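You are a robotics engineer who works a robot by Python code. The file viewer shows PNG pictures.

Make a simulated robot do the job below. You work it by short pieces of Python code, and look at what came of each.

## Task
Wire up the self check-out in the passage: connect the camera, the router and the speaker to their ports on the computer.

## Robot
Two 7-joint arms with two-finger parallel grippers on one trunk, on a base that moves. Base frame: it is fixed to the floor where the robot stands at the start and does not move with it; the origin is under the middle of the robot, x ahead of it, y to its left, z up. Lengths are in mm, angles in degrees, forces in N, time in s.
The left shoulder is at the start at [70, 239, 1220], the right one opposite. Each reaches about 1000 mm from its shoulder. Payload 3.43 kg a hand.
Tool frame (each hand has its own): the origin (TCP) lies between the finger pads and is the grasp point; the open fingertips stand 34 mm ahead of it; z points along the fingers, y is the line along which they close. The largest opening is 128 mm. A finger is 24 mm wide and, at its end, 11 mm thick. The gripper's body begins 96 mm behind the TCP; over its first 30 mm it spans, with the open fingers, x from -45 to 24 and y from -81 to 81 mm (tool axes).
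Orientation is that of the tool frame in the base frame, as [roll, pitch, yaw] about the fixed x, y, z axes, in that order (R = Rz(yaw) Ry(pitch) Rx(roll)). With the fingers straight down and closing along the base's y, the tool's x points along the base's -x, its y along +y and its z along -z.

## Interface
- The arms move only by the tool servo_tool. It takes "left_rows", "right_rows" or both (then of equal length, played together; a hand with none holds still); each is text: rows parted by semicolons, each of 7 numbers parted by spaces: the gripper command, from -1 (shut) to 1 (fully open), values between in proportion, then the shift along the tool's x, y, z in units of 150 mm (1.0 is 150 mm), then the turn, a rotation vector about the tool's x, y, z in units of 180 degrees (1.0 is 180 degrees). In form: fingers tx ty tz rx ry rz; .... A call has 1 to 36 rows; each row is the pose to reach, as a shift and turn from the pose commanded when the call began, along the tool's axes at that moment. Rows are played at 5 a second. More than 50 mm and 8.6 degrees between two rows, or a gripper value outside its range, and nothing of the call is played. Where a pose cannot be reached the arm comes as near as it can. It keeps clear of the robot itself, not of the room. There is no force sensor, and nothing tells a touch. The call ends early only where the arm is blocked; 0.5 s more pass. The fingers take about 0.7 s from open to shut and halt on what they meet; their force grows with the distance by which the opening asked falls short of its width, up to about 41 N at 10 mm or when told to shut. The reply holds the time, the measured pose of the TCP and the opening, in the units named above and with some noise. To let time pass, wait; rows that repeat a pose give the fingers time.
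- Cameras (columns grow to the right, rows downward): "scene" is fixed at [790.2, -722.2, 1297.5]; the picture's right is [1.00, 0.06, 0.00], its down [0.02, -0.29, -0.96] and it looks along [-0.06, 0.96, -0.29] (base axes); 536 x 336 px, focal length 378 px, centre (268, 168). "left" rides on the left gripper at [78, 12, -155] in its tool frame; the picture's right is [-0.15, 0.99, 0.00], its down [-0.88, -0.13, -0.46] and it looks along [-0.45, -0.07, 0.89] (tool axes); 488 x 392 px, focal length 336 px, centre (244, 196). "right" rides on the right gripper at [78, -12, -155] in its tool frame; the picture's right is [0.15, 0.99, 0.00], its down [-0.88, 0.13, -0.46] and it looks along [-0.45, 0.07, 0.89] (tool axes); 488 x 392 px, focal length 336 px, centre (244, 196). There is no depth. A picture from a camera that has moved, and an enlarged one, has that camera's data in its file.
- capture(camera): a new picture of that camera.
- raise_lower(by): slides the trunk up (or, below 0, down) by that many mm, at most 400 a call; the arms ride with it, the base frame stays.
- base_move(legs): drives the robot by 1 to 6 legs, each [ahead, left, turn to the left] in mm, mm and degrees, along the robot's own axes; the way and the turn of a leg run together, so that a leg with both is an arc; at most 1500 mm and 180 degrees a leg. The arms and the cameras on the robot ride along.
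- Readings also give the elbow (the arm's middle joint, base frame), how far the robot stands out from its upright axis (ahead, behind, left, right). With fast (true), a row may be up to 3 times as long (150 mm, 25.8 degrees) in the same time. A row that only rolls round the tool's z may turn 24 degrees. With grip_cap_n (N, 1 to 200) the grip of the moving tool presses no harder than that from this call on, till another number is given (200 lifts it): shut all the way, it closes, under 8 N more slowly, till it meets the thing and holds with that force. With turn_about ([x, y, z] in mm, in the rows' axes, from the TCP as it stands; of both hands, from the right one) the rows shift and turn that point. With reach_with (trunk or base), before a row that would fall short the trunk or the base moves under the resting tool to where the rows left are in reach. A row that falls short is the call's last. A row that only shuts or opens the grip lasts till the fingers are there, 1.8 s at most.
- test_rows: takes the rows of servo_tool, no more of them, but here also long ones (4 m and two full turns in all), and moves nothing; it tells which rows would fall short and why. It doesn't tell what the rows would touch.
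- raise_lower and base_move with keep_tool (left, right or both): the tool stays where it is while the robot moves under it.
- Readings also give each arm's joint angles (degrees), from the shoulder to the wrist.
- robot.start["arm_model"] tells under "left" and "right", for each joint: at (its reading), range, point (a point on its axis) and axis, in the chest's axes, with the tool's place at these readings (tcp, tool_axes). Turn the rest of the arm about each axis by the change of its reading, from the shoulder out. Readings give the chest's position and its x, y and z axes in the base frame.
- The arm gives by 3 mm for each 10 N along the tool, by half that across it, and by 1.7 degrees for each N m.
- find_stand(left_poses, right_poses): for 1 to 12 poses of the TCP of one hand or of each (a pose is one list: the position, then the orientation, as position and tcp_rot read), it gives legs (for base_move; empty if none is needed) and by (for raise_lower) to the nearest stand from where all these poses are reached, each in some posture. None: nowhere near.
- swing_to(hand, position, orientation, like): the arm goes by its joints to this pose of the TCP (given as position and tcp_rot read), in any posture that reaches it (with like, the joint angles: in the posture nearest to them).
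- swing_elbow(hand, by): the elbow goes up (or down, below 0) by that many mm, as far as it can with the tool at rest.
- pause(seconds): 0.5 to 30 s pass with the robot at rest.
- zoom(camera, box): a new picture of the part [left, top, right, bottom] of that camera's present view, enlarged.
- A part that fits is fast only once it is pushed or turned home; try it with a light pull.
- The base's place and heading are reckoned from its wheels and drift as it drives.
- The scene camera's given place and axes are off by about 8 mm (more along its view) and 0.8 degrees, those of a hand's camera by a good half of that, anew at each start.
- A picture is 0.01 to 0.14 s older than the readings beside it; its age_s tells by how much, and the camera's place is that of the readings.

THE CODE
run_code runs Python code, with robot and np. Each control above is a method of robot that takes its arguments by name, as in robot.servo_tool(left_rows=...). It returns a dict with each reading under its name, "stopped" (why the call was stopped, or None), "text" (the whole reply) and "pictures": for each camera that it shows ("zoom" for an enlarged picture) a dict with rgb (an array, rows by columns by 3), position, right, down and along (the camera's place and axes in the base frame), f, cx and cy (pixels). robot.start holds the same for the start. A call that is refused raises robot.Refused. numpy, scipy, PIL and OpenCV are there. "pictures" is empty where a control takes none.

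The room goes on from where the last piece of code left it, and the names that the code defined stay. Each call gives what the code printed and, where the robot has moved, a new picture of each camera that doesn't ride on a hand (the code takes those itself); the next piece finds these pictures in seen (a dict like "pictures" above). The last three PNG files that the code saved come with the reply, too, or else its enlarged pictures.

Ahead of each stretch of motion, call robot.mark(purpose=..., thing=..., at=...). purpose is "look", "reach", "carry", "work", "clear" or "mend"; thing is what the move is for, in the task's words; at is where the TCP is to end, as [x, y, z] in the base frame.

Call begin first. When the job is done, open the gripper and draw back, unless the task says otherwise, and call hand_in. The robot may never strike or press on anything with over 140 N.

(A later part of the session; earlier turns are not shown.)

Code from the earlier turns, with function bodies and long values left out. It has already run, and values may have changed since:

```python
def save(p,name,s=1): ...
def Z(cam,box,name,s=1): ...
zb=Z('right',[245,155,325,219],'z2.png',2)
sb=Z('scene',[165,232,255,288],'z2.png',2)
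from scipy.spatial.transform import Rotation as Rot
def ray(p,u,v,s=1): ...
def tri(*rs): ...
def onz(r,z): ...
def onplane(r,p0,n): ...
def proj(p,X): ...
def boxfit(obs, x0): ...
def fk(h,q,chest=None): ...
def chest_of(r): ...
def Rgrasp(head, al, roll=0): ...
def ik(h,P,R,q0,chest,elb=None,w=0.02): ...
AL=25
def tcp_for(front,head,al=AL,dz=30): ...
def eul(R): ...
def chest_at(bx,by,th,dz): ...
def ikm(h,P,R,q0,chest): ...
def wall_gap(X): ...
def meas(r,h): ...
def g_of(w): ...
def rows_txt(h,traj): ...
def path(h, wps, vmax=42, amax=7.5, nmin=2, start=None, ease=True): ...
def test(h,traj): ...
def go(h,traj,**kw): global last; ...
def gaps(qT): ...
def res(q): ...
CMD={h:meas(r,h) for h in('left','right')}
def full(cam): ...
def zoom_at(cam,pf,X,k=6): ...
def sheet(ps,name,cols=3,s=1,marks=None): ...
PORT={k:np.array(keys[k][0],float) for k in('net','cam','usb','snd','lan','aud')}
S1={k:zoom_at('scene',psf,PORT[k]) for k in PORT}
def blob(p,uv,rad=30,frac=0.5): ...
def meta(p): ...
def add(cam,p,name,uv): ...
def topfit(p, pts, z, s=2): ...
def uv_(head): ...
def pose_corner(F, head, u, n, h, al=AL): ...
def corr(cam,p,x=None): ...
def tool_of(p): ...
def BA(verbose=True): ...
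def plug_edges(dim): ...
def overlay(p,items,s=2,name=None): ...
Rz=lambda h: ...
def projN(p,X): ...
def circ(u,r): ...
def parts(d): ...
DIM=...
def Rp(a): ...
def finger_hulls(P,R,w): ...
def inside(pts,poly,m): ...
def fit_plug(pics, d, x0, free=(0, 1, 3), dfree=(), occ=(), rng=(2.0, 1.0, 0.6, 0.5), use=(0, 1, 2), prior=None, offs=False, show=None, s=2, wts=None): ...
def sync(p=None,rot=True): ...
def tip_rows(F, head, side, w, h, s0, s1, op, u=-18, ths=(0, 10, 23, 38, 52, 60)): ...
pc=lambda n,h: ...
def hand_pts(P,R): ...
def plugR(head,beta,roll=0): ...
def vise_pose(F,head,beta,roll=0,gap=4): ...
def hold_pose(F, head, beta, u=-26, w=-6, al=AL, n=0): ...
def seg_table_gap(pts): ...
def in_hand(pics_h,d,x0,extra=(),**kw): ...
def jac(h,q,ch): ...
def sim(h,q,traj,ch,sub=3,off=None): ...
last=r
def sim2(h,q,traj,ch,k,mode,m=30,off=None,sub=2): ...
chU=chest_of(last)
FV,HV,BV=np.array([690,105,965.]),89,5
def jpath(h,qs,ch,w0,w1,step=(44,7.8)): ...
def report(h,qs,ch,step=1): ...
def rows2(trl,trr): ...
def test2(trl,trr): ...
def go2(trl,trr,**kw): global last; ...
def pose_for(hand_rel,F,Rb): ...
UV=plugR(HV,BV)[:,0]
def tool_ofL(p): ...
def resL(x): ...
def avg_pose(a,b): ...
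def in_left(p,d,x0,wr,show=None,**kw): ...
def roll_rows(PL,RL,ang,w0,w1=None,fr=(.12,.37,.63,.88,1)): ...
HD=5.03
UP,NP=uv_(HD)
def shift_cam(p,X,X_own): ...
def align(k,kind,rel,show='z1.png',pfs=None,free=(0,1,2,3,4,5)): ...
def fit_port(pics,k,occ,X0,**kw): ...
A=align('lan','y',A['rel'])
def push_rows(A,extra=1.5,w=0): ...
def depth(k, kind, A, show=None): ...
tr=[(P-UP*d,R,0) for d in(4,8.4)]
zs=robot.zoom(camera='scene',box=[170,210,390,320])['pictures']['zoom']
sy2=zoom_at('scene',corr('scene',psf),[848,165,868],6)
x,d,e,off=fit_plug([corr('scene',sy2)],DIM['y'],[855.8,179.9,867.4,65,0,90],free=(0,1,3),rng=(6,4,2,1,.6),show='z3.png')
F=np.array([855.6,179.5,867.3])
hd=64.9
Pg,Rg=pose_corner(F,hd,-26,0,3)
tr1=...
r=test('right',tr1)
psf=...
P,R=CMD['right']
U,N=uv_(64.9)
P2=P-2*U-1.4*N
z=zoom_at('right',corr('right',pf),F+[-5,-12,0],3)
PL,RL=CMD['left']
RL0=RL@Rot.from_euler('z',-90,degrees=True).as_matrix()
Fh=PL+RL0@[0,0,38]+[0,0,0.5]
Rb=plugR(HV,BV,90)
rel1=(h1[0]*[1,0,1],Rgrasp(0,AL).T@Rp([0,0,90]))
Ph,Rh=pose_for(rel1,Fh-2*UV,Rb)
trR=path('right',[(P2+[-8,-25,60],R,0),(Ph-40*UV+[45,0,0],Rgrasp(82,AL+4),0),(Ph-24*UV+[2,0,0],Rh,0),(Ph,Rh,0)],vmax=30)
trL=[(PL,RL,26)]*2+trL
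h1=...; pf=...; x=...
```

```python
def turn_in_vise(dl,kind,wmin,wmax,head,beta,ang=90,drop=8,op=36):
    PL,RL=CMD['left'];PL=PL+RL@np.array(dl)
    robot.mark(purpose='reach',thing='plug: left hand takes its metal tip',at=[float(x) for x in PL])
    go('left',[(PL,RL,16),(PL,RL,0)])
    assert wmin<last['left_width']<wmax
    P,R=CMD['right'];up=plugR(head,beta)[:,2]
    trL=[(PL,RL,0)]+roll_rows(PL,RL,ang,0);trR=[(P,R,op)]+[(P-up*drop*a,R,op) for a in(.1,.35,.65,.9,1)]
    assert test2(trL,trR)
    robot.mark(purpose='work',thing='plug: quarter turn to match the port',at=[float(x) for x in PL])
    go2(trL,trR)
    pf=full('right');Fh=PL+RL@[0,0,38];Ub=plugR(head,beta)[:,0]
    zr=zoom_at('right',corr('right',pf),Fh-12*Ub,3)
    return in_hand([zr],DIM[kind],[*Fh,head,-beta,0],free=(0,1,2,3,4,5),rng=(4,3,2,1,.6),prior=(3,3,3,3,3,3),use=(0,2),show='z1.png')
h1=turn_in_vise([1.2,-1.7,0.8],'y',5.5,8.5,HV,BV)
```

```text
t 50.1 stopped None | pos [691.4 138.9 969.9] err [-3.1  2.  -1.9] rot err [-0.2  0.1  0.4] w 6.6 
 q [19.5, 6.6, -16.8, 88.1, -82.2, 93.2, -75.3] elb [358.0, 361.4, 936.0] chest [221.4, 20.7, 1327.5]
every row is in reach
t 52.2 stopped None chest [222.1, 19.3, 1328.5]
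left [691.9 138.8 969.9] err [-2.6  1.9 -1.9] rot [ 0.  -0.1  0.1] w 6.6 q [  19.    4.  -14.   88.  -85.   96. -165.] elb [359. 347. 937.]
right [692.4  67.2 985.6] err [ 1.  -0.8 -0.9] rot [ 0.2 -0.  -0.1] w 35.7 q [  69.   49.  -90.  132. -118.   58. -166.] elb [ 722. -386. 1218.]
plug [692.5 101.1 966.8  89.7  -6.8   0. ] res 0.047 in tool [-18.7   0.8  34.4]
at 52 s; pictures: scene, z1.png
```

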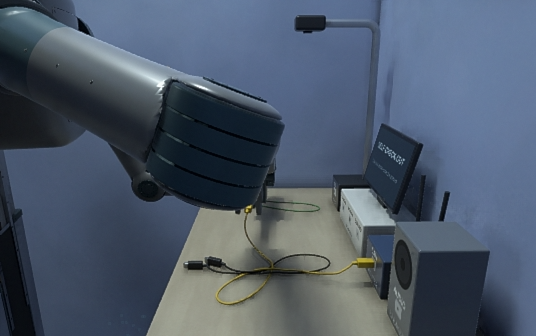

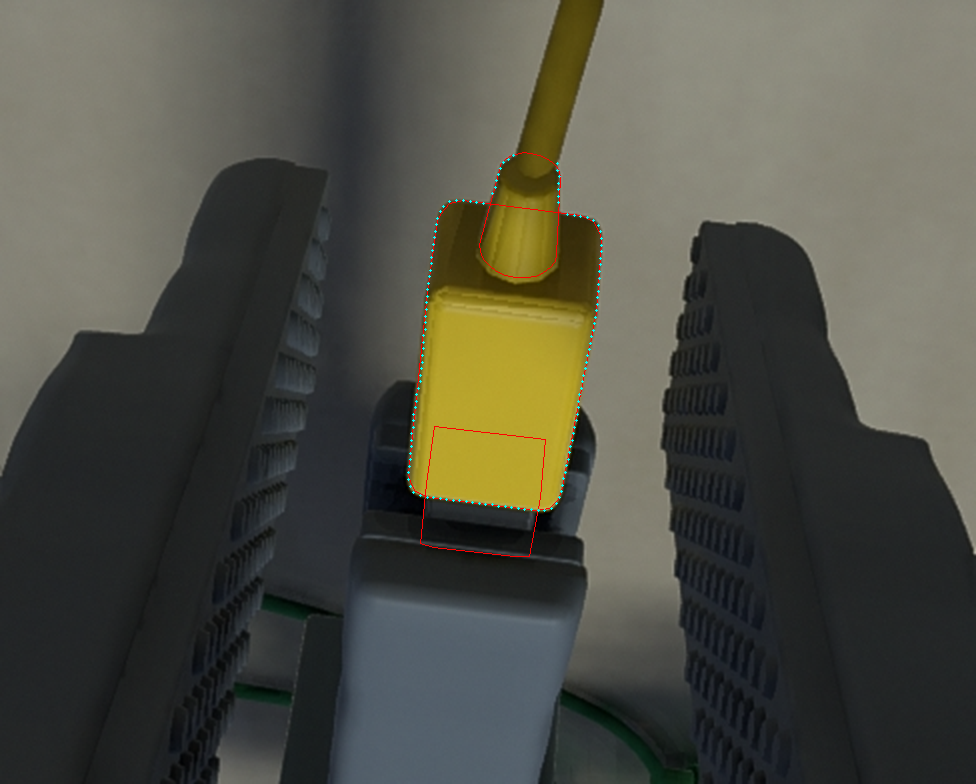

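```python
def regrip(dy,wmin,wmax):
    P,R=CMD['right'];P2=P+R@[0,dy,0]
    robot.mark(purpose='reach',thing='plug: regrip by its narrow sides',at=[float(x) for x in P2])
    go('right',[(P2,R,wmax+6),(P2,R,0)]);assert wmin<last['right_width']<wmax
regrip(0.8,13,17)
rel=(np.array([-18.4,0,34.0]),Rgrasp(0,AL).T@Rp([0,-0.3,0]))
Pp,Rp_=pose_for(rel,PORT['net']-21*UP+[0,0,-0.6],plugR(HD,0))
P,R=CMD['right'];PL,RL=CMD['left']
mid=pose_for(rel,[805,95,950],plugR(50,2));near=pose_for(rel,PORT['net']-45*UP+[0,-10,8],plugR(HD+10,0))
trR=[(P,R,0)]+path('right',[(P-20*UV+[12,0,0],R,0),(*mid,0),(*near,0),(Pp,Rp_,0)])
trL=[(PL,RL,26)]
print(len(trR))
if test2(trL,trR):
    robot.mark(purpose='carry',thing='network cable plug to the computer NETWORK port',at=[float(x) for x in Pp])
    go2(trL,trR)
    A=align('net','y',rel)
```

```text
t 53.1 stopped None | pos [690.5  67.7 985.7] err [-0.1 -0.3 -0.8] rot err [ 0.3 -0.  -0. ] w 14.8 
 q [68.5, 49.3, -89.7, 132.2, -118.7, 58.1, -165.3] elb [721.8, -386.5, 1218.5] chest [222.1, 19.3, 1328.5]
15
every row is in reach
t 57.0 stopped None chest [222.3, 21.3, 1328.1]
left [691.6 139.3 969.4] err [-2.9  2.4 -2.4] rot [-0.4  0.1 -0. ] w 25.6 q [  19.    4.  -14.   88.  -84.   96. -165.] elb [360. 347. 936.]
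right [880.7 168.5 927.4] err [-0.6  1.5 -0.4] rot [ 0.1 -0.2 -0.2] w 14.9 q [  63.   20.  -80.   94. -140.   89.  -95.] elb [ 748. -180. 1150.]
port [933.  170.9 905.2] vs stored [-0.  -0.7  0.1] [24, 48] 0.058 | plug ypr [ 5.3 -0.2 -0.3] res 0.059 in tool [-17.3  -0.1  32.4]
tip - port (u,n,z) [-8.69, 0.75, -0.46]  front - port [-21.79, 0.68, -0.5]  tool-cmd [ 0.7  0.2 -0.9]
at 57 s; pictures: scene, z1.png
```

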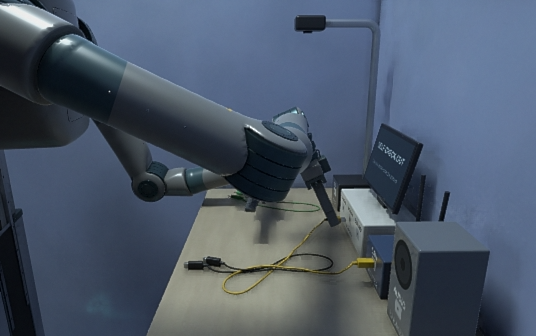

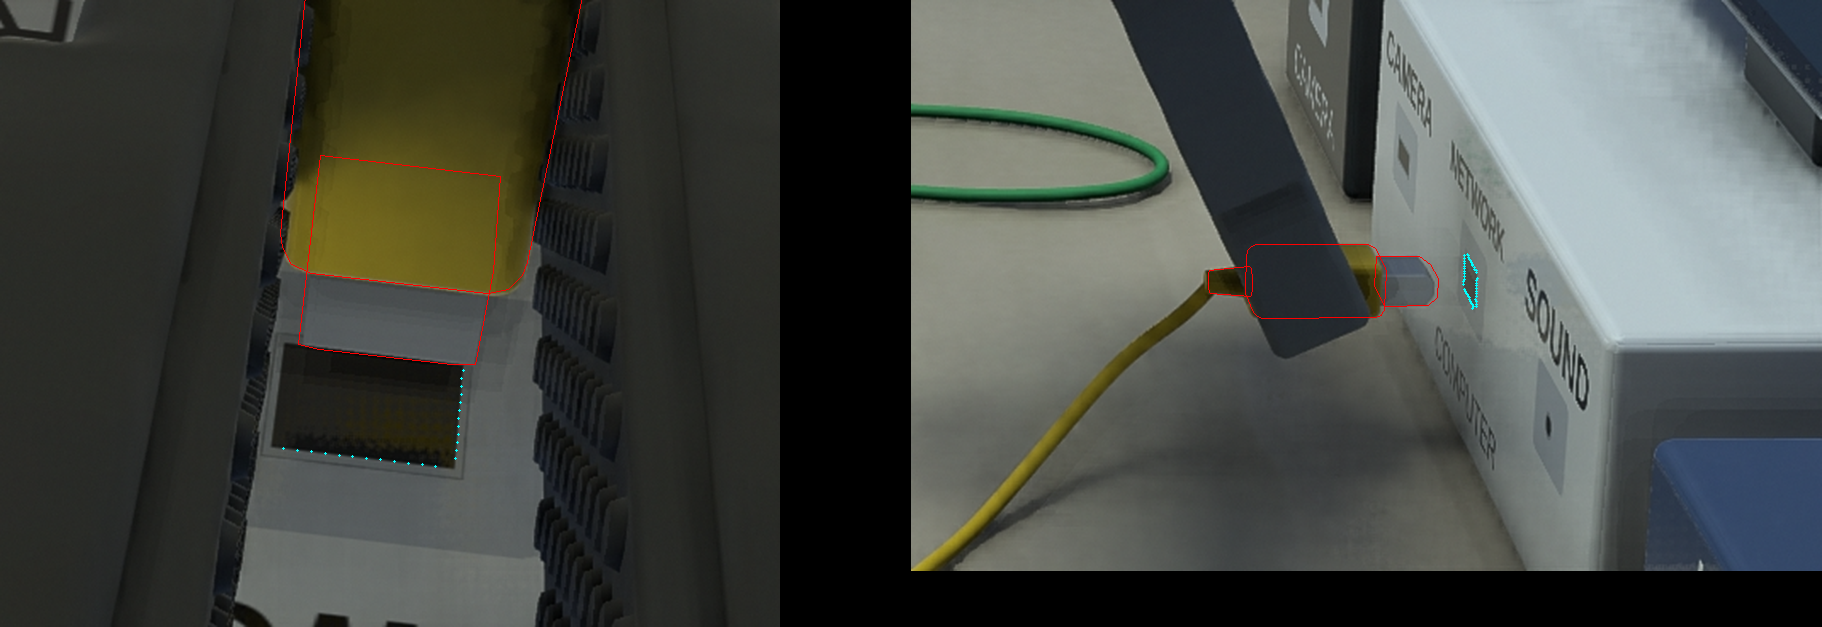

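```python
psf=full('scene');zs=zoom_at('scene',corr('scene',psf),PORT['lan']-22*UP,6)
Xl=fit_port([corr('scene',S1['lan'])],'lan',[],PORT['lan'])[0]
x=fit_plug([corr('scene',zs)],DIM['y'],[*Xl,HD,0,0],free=(0,2),rng=(2,1,.6),use=(0,2))[0];print('seated LAN plug vs port',x[:3]-Xl)
def push_rows(A,extra=6.0,w=0):
    P,R=CMD['right'];B=A['B'];lat=B@[0,-A['tip'][1],-A['tip'][2]];g=-A['tip'][0];D=-A['front'][0]+extra
    ds=[g*.45,g-1.5]+list(np.linspace(g+1.5,D,6))
    return [(P+lat+UP*d,R,w) for d in ds]
tr=push_rows(A,6.3)
robot.mark(purpose='work',thing='network cable plug into the computer NETWORK port',at=[float(x) for x in tr[-1][0]])
go('right',tr)
g1=depth('net','y',A,'z1.png')
```

```text
seated LAN plug vs port [0.1 0.  0.5]
t 59.0 stopped None | pos [903.9 169.7 927.7] err [-5.5  1.  -0.5] rot err [-0.1  0.6 -0.3] w 14.9 
 q [64.4, 19.1, -80.0, 89.0, -138.1, 86.9, -98.7] elb [751.8, -173.5, 1153.6] chest [220.5, 21.3, 1329.0]
front - face 0.83 dz 0.71 tool-cmd [-4.3  0.9  0.3] [-5.4  1.5 -0.5]
at 59 s; pictures: scene, z1.png
```

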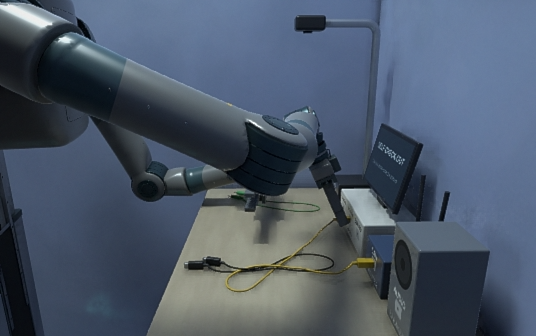

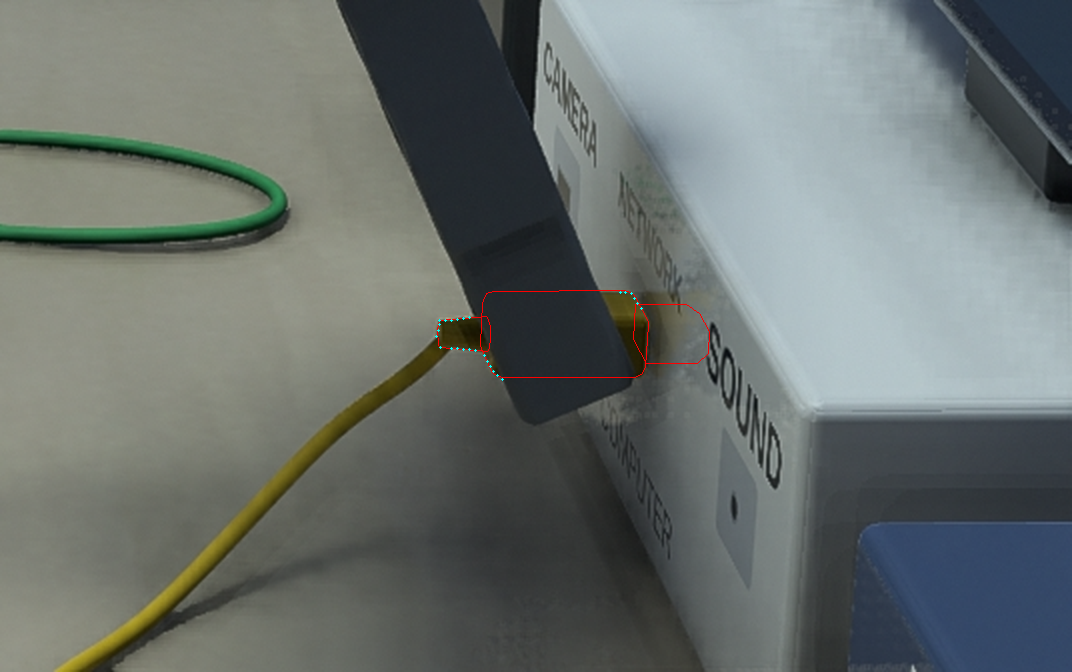

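```python
P,R=CMD['right'];tr=[(P-UP*d,R,0) for d in(3.5,7.0)]
robot.mark(purpose='work',thing='network cable plug: light pull to check the fit',at=[float(x) for x in tr[-1][0]])
go('right',tr)
g2=depth('net','y',A)
psf=full('scene');sb2=zoom_at('scene',corr('scene',psf),[605,0,868],6);save(sb2,'z1.png',2)
zs=robot.zoom(camera='scene',box=[170,210,390,320])['pictures']['zoom'];save(zs,'z2.png',2.5)
pfl=full('left');save(pfl,'z3.png',2)
```

```text
t 59.8 stopped None | pos [903.6 169.6 927.3] err [ 1.2  1.5 -0.9] rot err [ 0.  -0.2 -0. ] w 14.9 
 q [64.3, 19.4, -80.2, 90.0, -138.9, 87.1, -97.9] elb [747.9, -176.4, 1155.5] chest [223.1, 21.3, 1328.7]
front - face 1.39 dz 0.32 tool-cmd [ 3.   1.2 -0.8] [ 1.3  1.4 -0.9]
at 60 s; pictures: scene, z1.png, z2.png, z3.png
```

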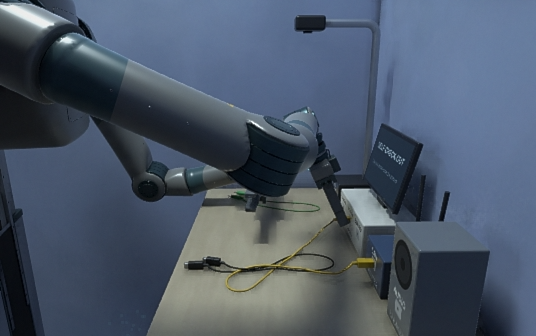

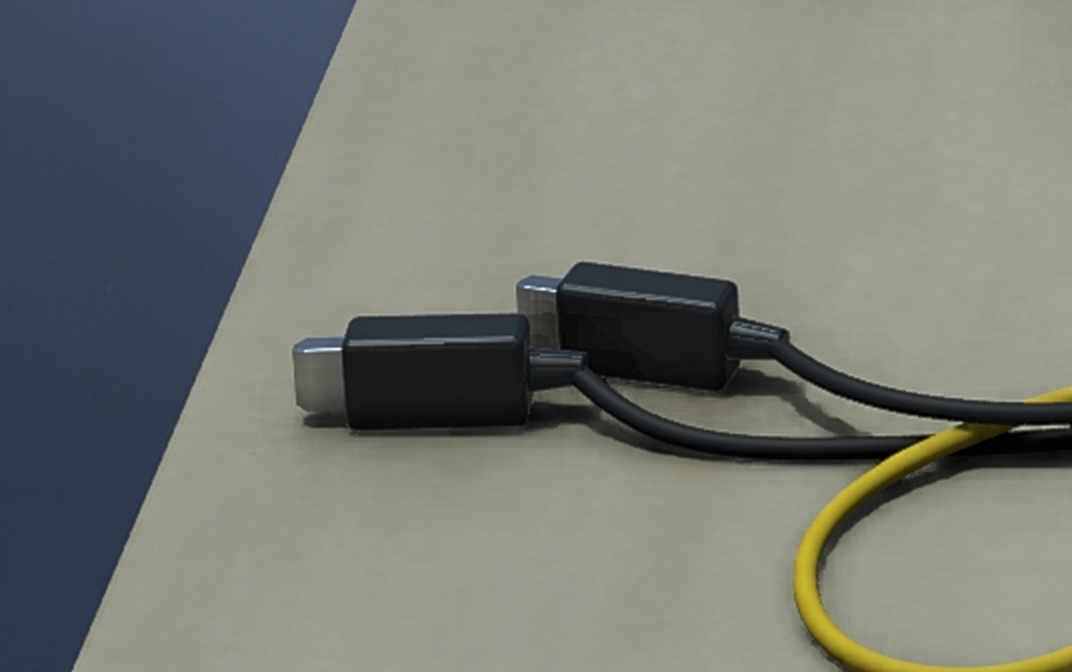

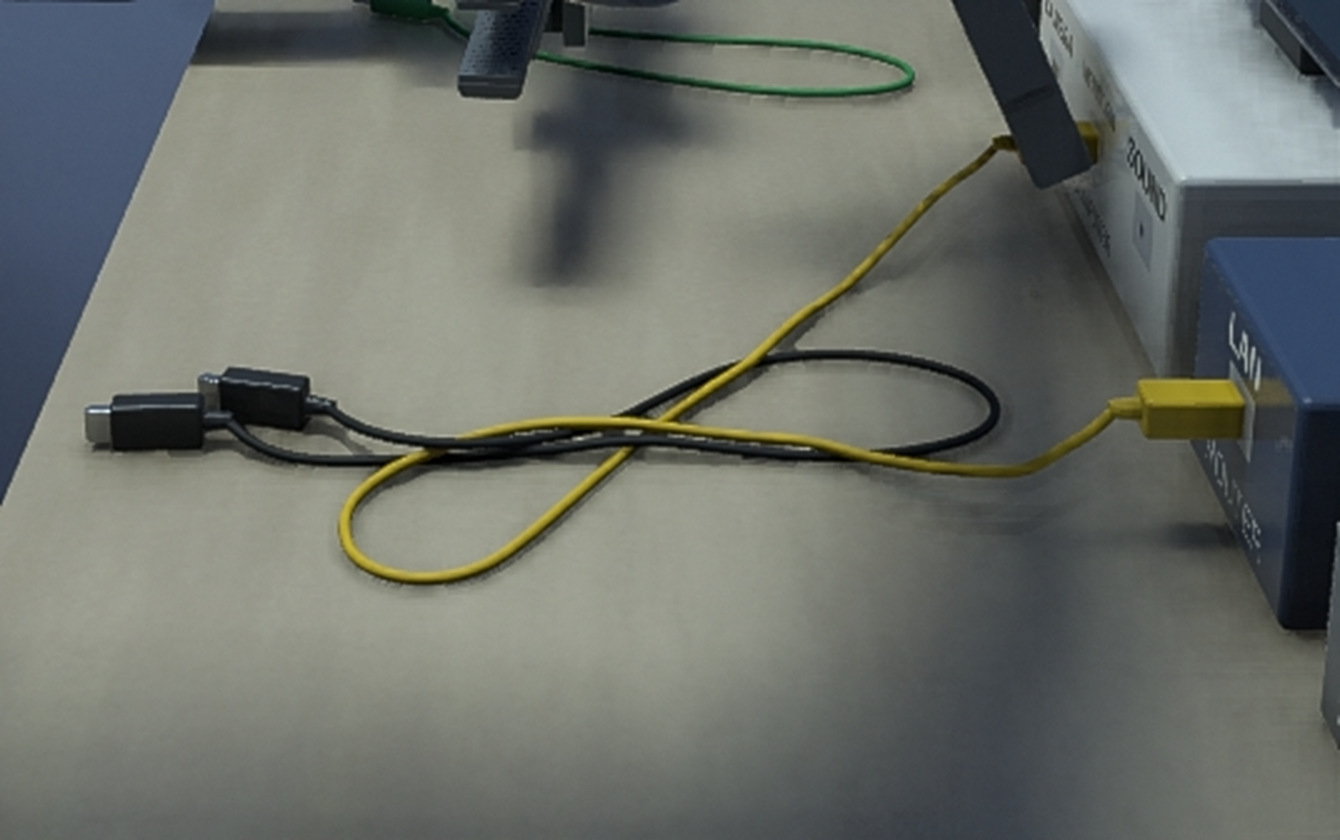

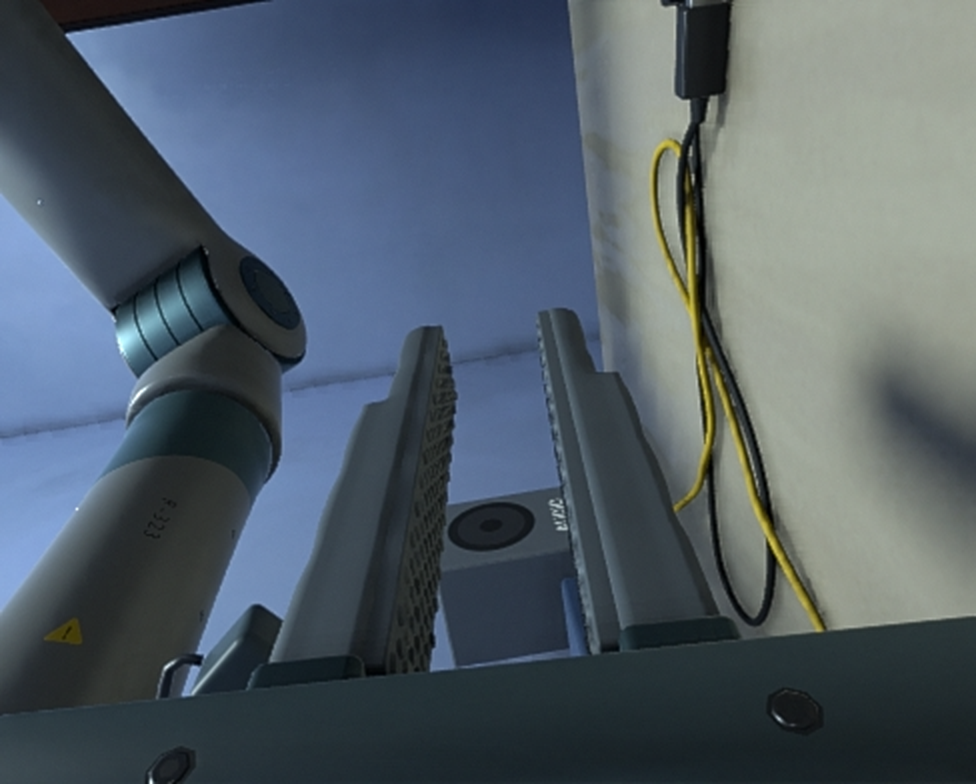

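```python
q=corr('scene',sb)
x,d,e,off=fit_plug([q],DIM['b'],[*onz(ray(q,268,412,2),869)[:2],869,184,0,90],free=(0,1,3),rng=(4,3,2,1));print(x,e)
xb=x
zb_=corr('right',zb)
xx=fit_plug([zb_],DIM['b'],[*onz(ray(zb_,303,222,2),869)[:2],869,184,0,90],free=(0,1,3),rng=(4,3,2,1))[0];print(xx)
off0=xx[:3]-x[:3];zb2=dict(zb_);zb2['position']=zb_['position']-off0
x,d,e,off=fit_plug([q,zb2],DIM['b'],x,free=(0,1,3),dfree=('L','W','H','r','tl','tw','th','cl','r0','r1','rl'),offs=True,rng=(2,1.5,1,.6),show='z1.png',s=1.5);print(x,{k:round(float(v),2) for k,v in d.items()},e,off)
chU=chest_of(last);qLn=np.array(last['left_joint angles'])
for F_,h_,b_ in [((690,115,975),120,0),((690,110,975),120,5),((690,105,975),125,3),((690,100,975),115,3)]:
    P,R=vise_pose(F_,h_,b_,0)
    s=ik('left',P,R,np.r_[qLn[:6],-60],chU,elb=np.array([250,300,900.]),w=0.02);pts=fk('left',s[0],chU)[2]
    print(F_,h_,b_,'L',s[0].round(0),round(s[1],1),'elb',pts[3].round(0),'wr',pts[5].round(0),'table',seg_table_gap(pts).round(0),'wall',wall_gap(pts[[3,5]]).round(0))
    P,R=hold_pose(F_,h_,b_);s=ik('right',P,R,np.array([75,40,-90,120,-80,85,110.]),chU,elb=np.array([760,-300,1200.]));print('  R',s[0].round(0),round(s[1],1),s[2].round(0))
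```

```text
[574.5 -18.2 869.  186.9   0.   90. ] 0.1317686788541759
[568.4 -14.  869.  184.3   0.   90. ]
[569.7 -22.9 869.  183.9   0.   90. ] {'L': 31.85, 'W': 20.96, 'H': 9.11, 'r': 2.42, 'tl': 8.99, 'tw': 13.51, 'th': 2.4, 'cl': 2.18, 'cw': 1.5, 'r0': 3.11, 'r1': 1.75, 'rl': 10.29} 0.046335204671814234 [[16.8 -7.9]
 [17.6 15.4]]
(690, 115, 975) 120 0 L [ -1.   3.  -8. 110. -93.  71. -71.] 0.0 elb [228. 296. 901.] wr [553. 352. 975.] table 103.0 wall [186. 157.]
  R [ 67.  42. -79. 119. -95.  72. 152.] 0.0 [ 742. -334. 1203.]
(690, 110, 975) 120 5 L [  -0.    3.   -8.  113. -100.   72.  -65.] 0.0 elb [234. 297. 901.] wr [554. 346. 999.] table 121.0 wall [185. 163.]
  R [ 67.  45. -80. 118. -92.  66. 147.] 0.0 [ 734. -357. 1207.]
(690, 105, 975) 125 3 L [  -3.    4.  -11.  115. -101.   64.  -65.] 0.0 elb [209. 295. 900.] wr [533. 329. 989.] table 120.0 wall [185. 178.]
  R [ 67.  43. -79. 117. -90.  70. 142.] 0.0 [ 737. -348. 1204.]
(690, 100, 975) 115 3 L [  2.   3.  -9. 109. -96.  75. -68.] 0.0 elb [251. 300. 902.] wr [574. 348. 989.] table 109.0 wall [183. 163.]
  R [ 67.  46. -80. 122. -96.  67. 155.] 0.0 [ 730. -366. 1207.]
at 60 s; pictures: z1.png
```

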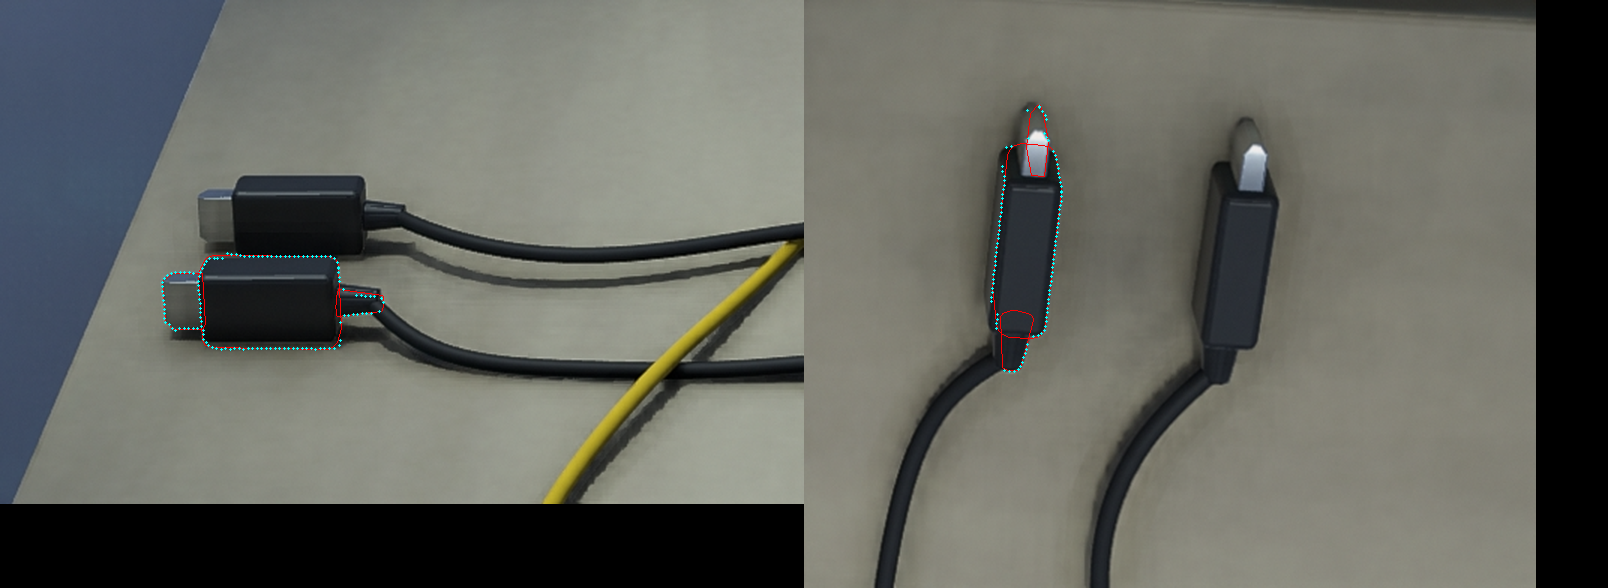

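```python
q=corr('scene',sb2)
c,h_,L_,W_=topfit(q,[(724,303),(559,288),(580,263),(738,280)],877.0);print(c,h_,L_,W_)
Ub,Nb=uv_(h_);Fb2=c+16*Ub;hb2=h_%360
FV,HV,BV=np.array([690,108,972.]),124,3;UV=plugR(HV,BV)[:,0]
PLv,RLv=vise_pose(FV,HV,BV,0,gap=2)
CMD['left']=(CMD['left'][0]+[-2.7,2.1,-2.1],CMD['left'][1])
trL=path('left',[(PLv,RLv,26)],amax=6)
P,R=CMD['right'];P=P+UP*1.5
Ph,Rh=pose_corner(Fb2,hb2,-26,0,36)
wp=[(P-R[:,2]*45+[0,0,8],Rgrasp(HD-6,AL),34),(np.array([820,60,1005.]),Rgrasp(-50,AL-4),34),(np.array([740,-20,1000.]),Rgrasp(-110,AL-5),34),(np.array([670,-15,965.]),Rgrasp(-165,AL-2),32),(Ph,Rh,30)]
trR=[(P,R,34)]+path('right',wp,start=(P,R,34),vmax=40,amax=8.2)
trL=[(*CMD['left'],26)]*3+trL
print(len(trR),len(trL));report('right',sim2('right',np.array(last['right_joint angles']),trR,chU,2,'lim',20),chU,6);report('left',sim2('left',np.array(last['left_joint angles']),trL,chU,8,'lim',20),chU,5)
ok=test2(trL,trR)
```

```text
[625.    4.5 877. ] 174.22349844401398 30.06596882679711 8.726553695780996
27 22
0 [  64.   19.  -80.   89. -139.   87.  -99.] tcp [904. 168. 928.] elb [ 751. -174. 1154.] wall 289.0 [700. 371.] oh 324.0 tab 283.0
6 [  65.   20.  -72.  101. -133.  114.  -62.] tcp [ 844.  106. 1001.] elb [ 754. -181. 1160.] wall 298.0 [707. 376.] oh 283.0 tab 301.0
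12 [  69.   30.  -79.  109. -109.  115.   -6.] tcp [ 780.   15. 1001.] elb [ 763. -248. 1196.] wall 358.0 [775. 438.] oh 333.0 tab 337.0
18 [ 68.  36. -79. 112. -93. 110.  44.] tcp [717. -19. 994.] elb [ 754. -291. 1197.] wall 405.0 [818. 482.] oh 376.0 tab 338.0
24 [ 60.  41. -78. 117. -90.  93.  89.] tcp [652.  -6. 947.] elb [ 725. -339. 1163.] wall 443.0 [863. 528.] oh 444.0 tab 303.0
0 [  19.    4.  -14.   87.  -85.   96. -166.] tcp [692. 139. 970.] elb [364. 346. 935.] wall 208.0 [147. 147.] oh 349.0 tab 99.0
5 [  16.    4.  -12.   89.  -84.   94. -155.] tcp [689. 139. 970.] elb [348. 337. 928.] wall 215.0 [155. 145.] oh 356.0 tab 92.0
10 [   9.    3.   -9.   95.  -84.   86. -130.] tcp [683. 139. 971.] elb [301. 314. 912.] wall 226.0 [173. 147.] oh 369.0 tab 82.0
15 [   2.    1.   -7.  104.  -89.   77. -101.] tcp [676. 138. 973.] elb [254. 291. 902.] wall 230.0 [193. 158.] oh 377.0 tab 89.0
20 [  -3.   -0.   -6.  113. -101.   71.  -70.] tcp [670. 138. 974.] elb [220. 266. 899.] wall 229.0 [214. 173.] oh 359.0 tab 113.0
right hand would fall short: row 25, 26, 27 (row 25: joint 4 at its end (1 is at the shoulder); short by 10.0 mm and 183.0 degrees; another posture of the arm reaches the last pose; with reach_with the robot looks for a place from which the rows are in reach)
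at 60 s; pictures: scene
```

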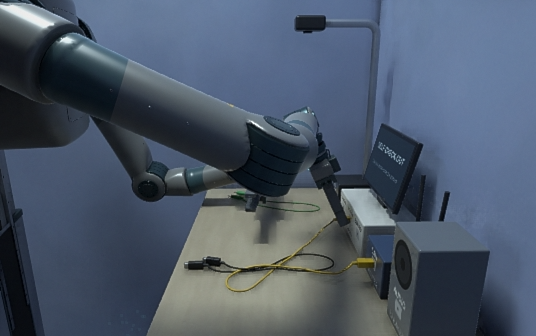

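```python
def rows_txt(h,traj):
    P0,R0=CMD[h];out=[];prev=np.zeros(3)
    for P,R,w in traj:
        t=R0.T@(P-P0)/150;rv=Rot.from_matrix(R0.T@R).as_rotvec()/np.pi;n=np.linalg.norm(rv)
        if n>1e-6 and np.linalg.norm(rv*(n-2)/n-prev)<np.linalg.norm(rv-prev): rv=rv*(n-2)/n
        prev=rv;out.append(' '.join('%.5f'%v for v in [g_of(w),*t,*rv]))
    return '; '.join(out)
wp=[(P-R[:,2]*45+[0,0,8],Rgrasp(HD-8,AL-3),34),(np.array([820,60,1005.]),Rgrasp(-50,8),34),(np.array([740,-20,1000.]),Rgrasp(-110,10),34),(np.array([675,-10,965.]),Rgrasp(-160,20),32),(Ph,Rh,30)]
trR=[(P,R,34)]+path('right',wp,start=(P,R,34),vmax=40,amax=8.2)
PLm,RLm=vise_pose(FV+[0,0,8],106,4,-45,gap=2)
trL=[(*CMD['left'],26)]*3+path('left',[(PLm,RLm,26),(PLv,RLv,26)],amax=6)
print(len(trR),len(trL));report('right',sim2('right',np.array(last['right_joint angles']),trR,chU,2,'lim',20),chU,6)
if test2(trL,trR):
    robot.mark(purpose='reach',thing='camera USB cable plug (first end)',at=[float(x) for x in Ph])
    go2(trL,trR)
    pf=full('right');z=zoom_at('right',corr('right',pf),Fb2-[0,0,8]-10*Ub,3);save(z,'z1.png',2);save(pf,'z2.png',2)
    psf=full('scene');save(zoom_at('scene',corr('scene',psf),PORT['net']-22*UP,6),'z3.png',1.5)
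```

```text
28 22
0 [  64.   19.  -80.   89. -139.   87.  -99.] tcp [904. 168. 928.] elb [ 751. -174. 1154.] wall 289.0 [700. 371.] oh 324.0 tab 283.0
6 [  64.   22.  -69.   99. -126.  109.  -65.] tcp [ 846.  110. 1001.] elb [ 755. -195. 1161.] wall 308.0 [721. 395.] oh 290.0 tab 302.0
12 [  59.   32.  -63.  112. -114.  115.  -16.] tcp [ 784.   17. 1003.] elb [ 738. -275. 1148.] wall 380.0 [800. 479.] oh 327.0 tab 289.0
18 [  58.   36.  -65.  118. -102.  115.   38.] tcp [722. -19. 995.] elb [ 730. -307. 1150.] wall 414.0 [831. 504.] oh 367.0 tab 290.0
24 [ 53.  38. -67. 117. -94. 104.  83.] tcp [661.  -6. 954.] elb [ 711. -324. 1125.] wall 437.0 [847. 517.] oh 430.0 tab 266.0
30 [ 49.  40. -67. 118. -95.  97.  97.] tcp [638.   3. 931.] elb [ 695. -340. 1109.] wall 433.0 [861. 532.] oh 458.0 tab 250.0
every row is in reach
t 65.8 stopped None chest [219.8, 20.3, 1327.2]
left [671.3 136.6 975.6] err [ 1.4 -1.2  1.7] rot [-0.2 -0.2 -0.1] w 25.6 q [  -4.   -2.   -5.  114. -102.   72.  -67.] elb [220. 254. 898.]
right [636.8   4.9 931. ] err [-1.6  1.7 -0.2] rot [ 0.3 -0.1 -0.2] w 30.4 q [ 62.  42. -84. 118. -90.  85.  98.] elb [ 728. -343. 1166.]
at 66 s; pictures: scene, z1.png, z2.png, z3.png
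```

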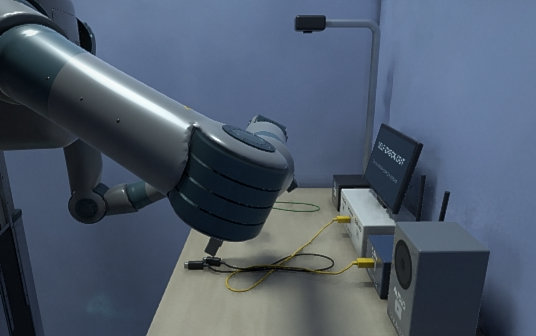

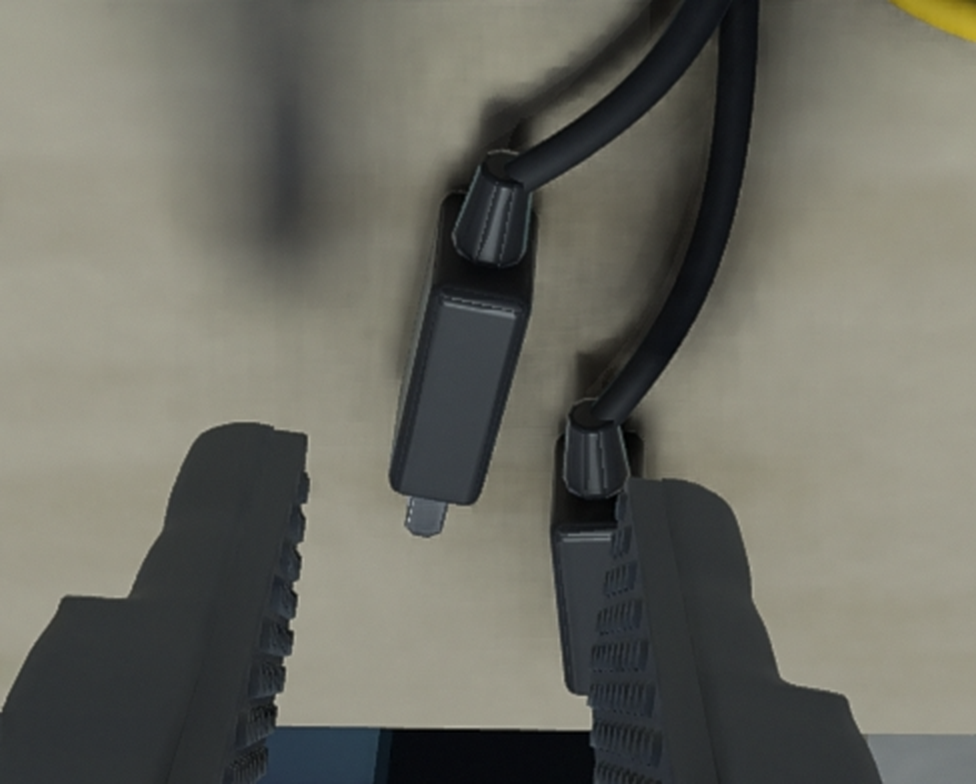

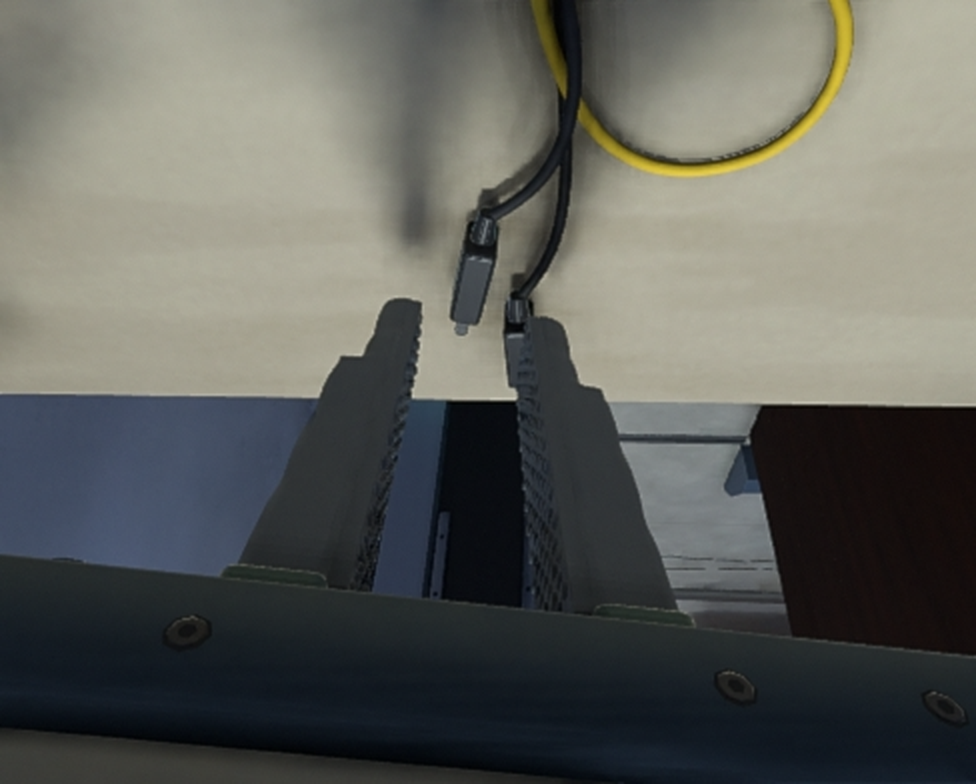

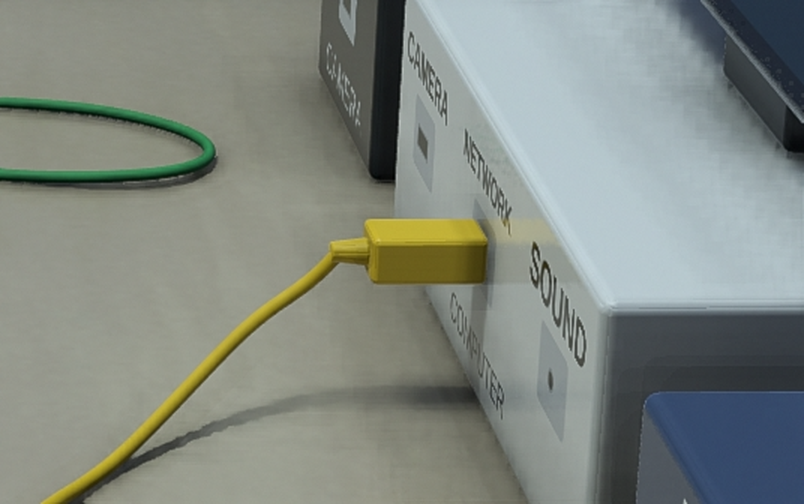

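```python
DIM['b'].update(L=32,W=18,H=11,r=2,tl=9.2,tw=12.4,th=4.7,cl=2,cw=1.2,r0=3.66,r1=2.7,rl=9.7)
P,R=tool_of(pf);occ=finger_hulls(P,R,30.4);qz=corr('right',z);sb3=corr('scene',zoom_at('scene',corr('scene',psf),[615,0,868],6))
top=topfit(qz,[(525,308),(480,505),(390,492),(433,295)],877.0);print(top)
x0=[*(top[0]+16*uv_(top[1])[0])[:2],868.5,top[1]%360,0,86]
x,d,e,off=fit_plug([qz,sb3],DIM['b'],x0,free=(0,1,2,3,4,5),occ=occ,rng=(2.5,2,1,.6),prior=(3,3,1,3,3,6));print(x,e)
x,d,e,off=fit_plug([qz,sb3],DIM['b'],x,free=(0,1,3,4,5),dfree=('L','W','H','r','tl','tw','th','r1'),offs=True,occ=occ,rng=(1,.6,.5),show='z1.png',s=1.6);print(x,{k:round(float(v),2) for k,v in d.items()},e,off)
xb2=x;Ub,Nb=uv_(x[3])
for nm,uv,zz in(('b1 tail',(590,410),868.5),('b1 rear near',(553,535),877),('cable',(680,310),863),('cable2',(725,200),862)):
    v=onz(ray(qz,*uv,2),zz)-x[:3];print(nm,round(v@Ub,1),round(v@Nb,1))
```

```text
(array([624.2,   8.2, 877. ]), np.float64(171.2059505367029), np.float64(29.918348390781386), np.float64(10.024778747457997))
[607.8  10.9 866.1 170.3   0.5  89.3] 0.13147710017552988
[611.7   7.5 866.1 170.6   0.1  89.7] {'L': 31.5, 'W': 17.49, 'H': 10.66, 'r': 1.81, 'tl': 9.16, 'tw': 11.63, 'th': 4.36, 'cl': 2.0, 'cw': 1.2, 'r0': 3.66, 'r1': 2.91, 'rl': 9.7} 0.05051149881946641 [[-15.8  17.1]
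 [ -8.   -5.8]]
b1 tail -7.3 13.1
b1 rear near 5.2 11.8
cable -19.6 20.4
cable2 -34.5 21.4
at 66 s; pictures: z1.png
```

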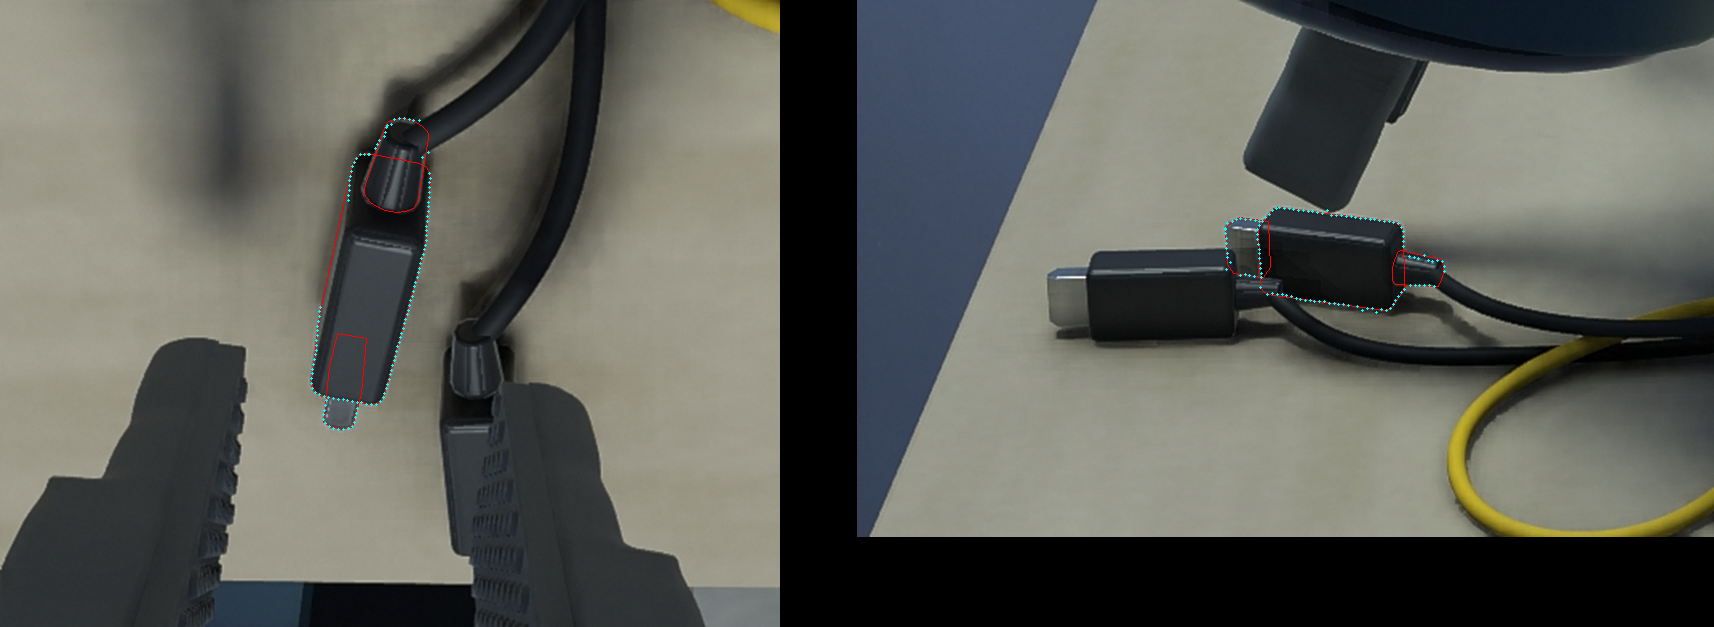

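```python
DIM['b'].update(L=32,W=18,H=11,r=1.9,tl=9.3,tw=12,th=4.5,r1=2.8)
x,d,e,off=fit_plug([qz],DIM['b'],[608.5,10.5,868.5,170.5,0,90],free=(0,1,3),occ=occ,rng=(2.5,2,1,.6));print(x,e)
Pm,Rm=tool_of(pf);dcmd=Pm-CMD['right'][0];print(dcmd)
F=x[:3]-dcmd*[1,1,0];hd=x[3]
Pg,Rg=pose_corner(F,hd,-28,0,5.5)
tr=path('right',[(Pg+[0,0,16],Rg,21),(Pg,Rg,21)],vmax=12)+[(Pg,Rg,0)]
robot.mark(purpose='reach',thing='camera USB cable plug (first end)',at=[float(v) for v in Pg])
go('right',tr)
pf=full('right');z=zoom_at('right',corr('right',pf),x[:3]-12*uv_(hd)[0],3.3)
h1=in_hand([z],DIM['b'],x,free=(0,1,2,3,4,5),rng=(3,2,1,.6),prior=(3,3,.6,3,2,3),show='z1.png')
```

```text
[608.4  10.9 868.5 170.4   0.   90. ] 0.07479203367511691
[ 0.1  1.7 -0.2]
t 67.7 stopped None | pos [639.2   4.9 901.5] err [-0.1  0.9  0.8] rot err [ 0.2 -0.   0.2] w 9.8 
 q [58.6, 42.4, -84.2, 116.4, -93.0, 81.7, 98.6] elb [714.4, -347.3, 1154.9] chest [219.8, 20.4, 1327.2]
plug [603.9  10.4 866.2 170.9  -1.6  88.1] res 0.047 in tool [-18.1   0.2  46.2]
at 68 s; pictures: scene, z1.png
```

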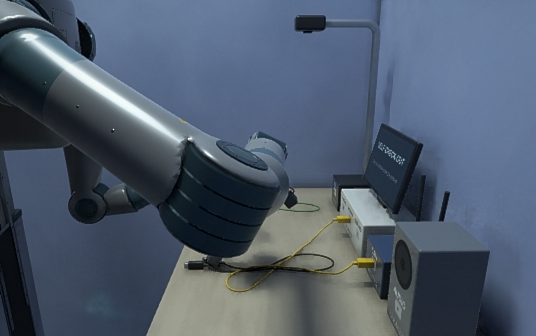

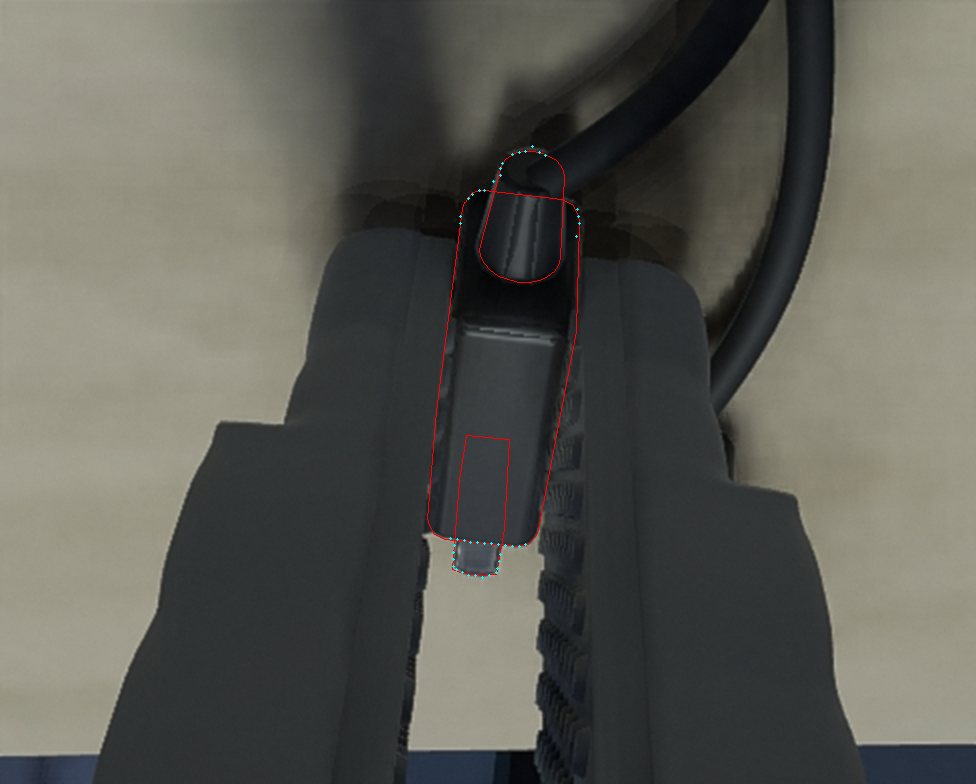

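```python
h1=in_hand([z],DIM['b'],[607,10.4,868.5,170.5,0,90],free=(0,1,3),rng=(3,2,1,.6))
rel1=(h1[0]*[1,0,1],Rgrasp(0,AL).T@Rp([0,0,90]))
CMD['left']=(CMD['left'][0]+[1.2,-1,1.3],CMD['left'][1])
PL,RL=CMD['left'];Fh=PL+RL@[0,0,36];Rb=plugR(HV,BV,90)
Ph,Rh=pose_for(rel1,Fh-4*UV,Rb);P,R=CMD['right']
trR=path('right',[(P+[8,0,45],Rgrasp(165,AL),0),(Ph-40*UV+[-6,-6,-2],Rgrasp(HV+12,AL+2),0),(Ph-16*UV,Rh,0),(Ph,Rh,0)],vmax=30)
print(len(trR),Ph)
def vise_look(kind,rel1,show='z1.png'):
    pf=full('right');pfl=full('left');P,R=tool_of(pf);PLm,RLm=tool_ofL(pfl);F0=P+R@rel1[0];e=Rot.from_matrix(R@rel1[1]).as_euler('xyz',degrees=True)[::-1]
    zr=zoom_at('right',corr('right',pf),F0-12*UV,3.3);zl=zoom_at('left',corr('left',pfl),F0,3.3)
    occR=finger_hulls(P,R,last['right_width']);occL=finger_hulls(PLm,RLm,last['left_width'])
    xr=fit_plug([corr('right',zr)],DIM[kind],[*F0,*e],free=(0,1,2,4),occ=occR+occL,rng=(3,2,1,.6),prior=(1,1,1,2,2,2))[0]
    xl=fit_plug([corr('left',zl)],DIM[kind],xr,free=(0,1,2),occ=occL,rng=(4,3,2,1,.6),use=(0,1),prior=(1,1,1,2,2,2))[0]
    xj=fit_plug([corr('right',zr),corr('left',zl)],DIM[kind],(xr+xl)/2,free=(0,1,2,4),occ=occL,rng=(3,2,1,.6),use=(0,1),prior=(3,3,3,2,2,2),show=show,s=1.6)[0]
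    for n,x in(('right',xr),('left',xl),('both',xj)):print(n,x,'in left tool',RLm.T@(x[:3]-PLm),'in right',R.T@(x[:3]-P))
    return RLm.T@(xl[:3]-PLm),RLm.T@(xj[:3]-PLm)
if 'fall short' not in test('right',trR)['text']:
    robot.mark(purpose='carry',thing='camera USB cable plug: metal tip into the left fingers',at=[float(x) for x in Ph])
    go('right',trR)
    vl,vj=vise_look('b',rel1)
```

```text
plug [607.1   9.8 868.5 171.    0.   90. ] res 0.078 in tool [-16.1   0.2  42.7]
10 [ 712.6   75.2 1003.2]
every row is in reach
t 70.2 stopped None | pos [ 713.4   75.7 1003. ] err [ 0.8  0.5 -0.2] rot err [-0.   0.1  0. ] w 9.8 
 q [64.2, 43.8, -74.9, 117.1, -91.3, 72.7, 142.3] elb [729.5, -354.2, 1192.0] chest [220.8, 19.5, 1328.8]
right [692.  106.2 970.7 124.   -4.9  90. ] in left tool [-3.8 -0.1 38.3] in right [-17.8   0.1  45.8]
left [699.1  96.9 967.  124.   -4.9  90. ] in left tool [-6.9 -0.8 50.2] in right [-5.8 -0.6 43.5]
both [694.1 103.7 969.7 124.    5.2  90. ] in left tool [-4.6 -0.4 41.7] in right [-14.5  -0.3  45.1]
at 70 s; pictures: scene, z1.png
```

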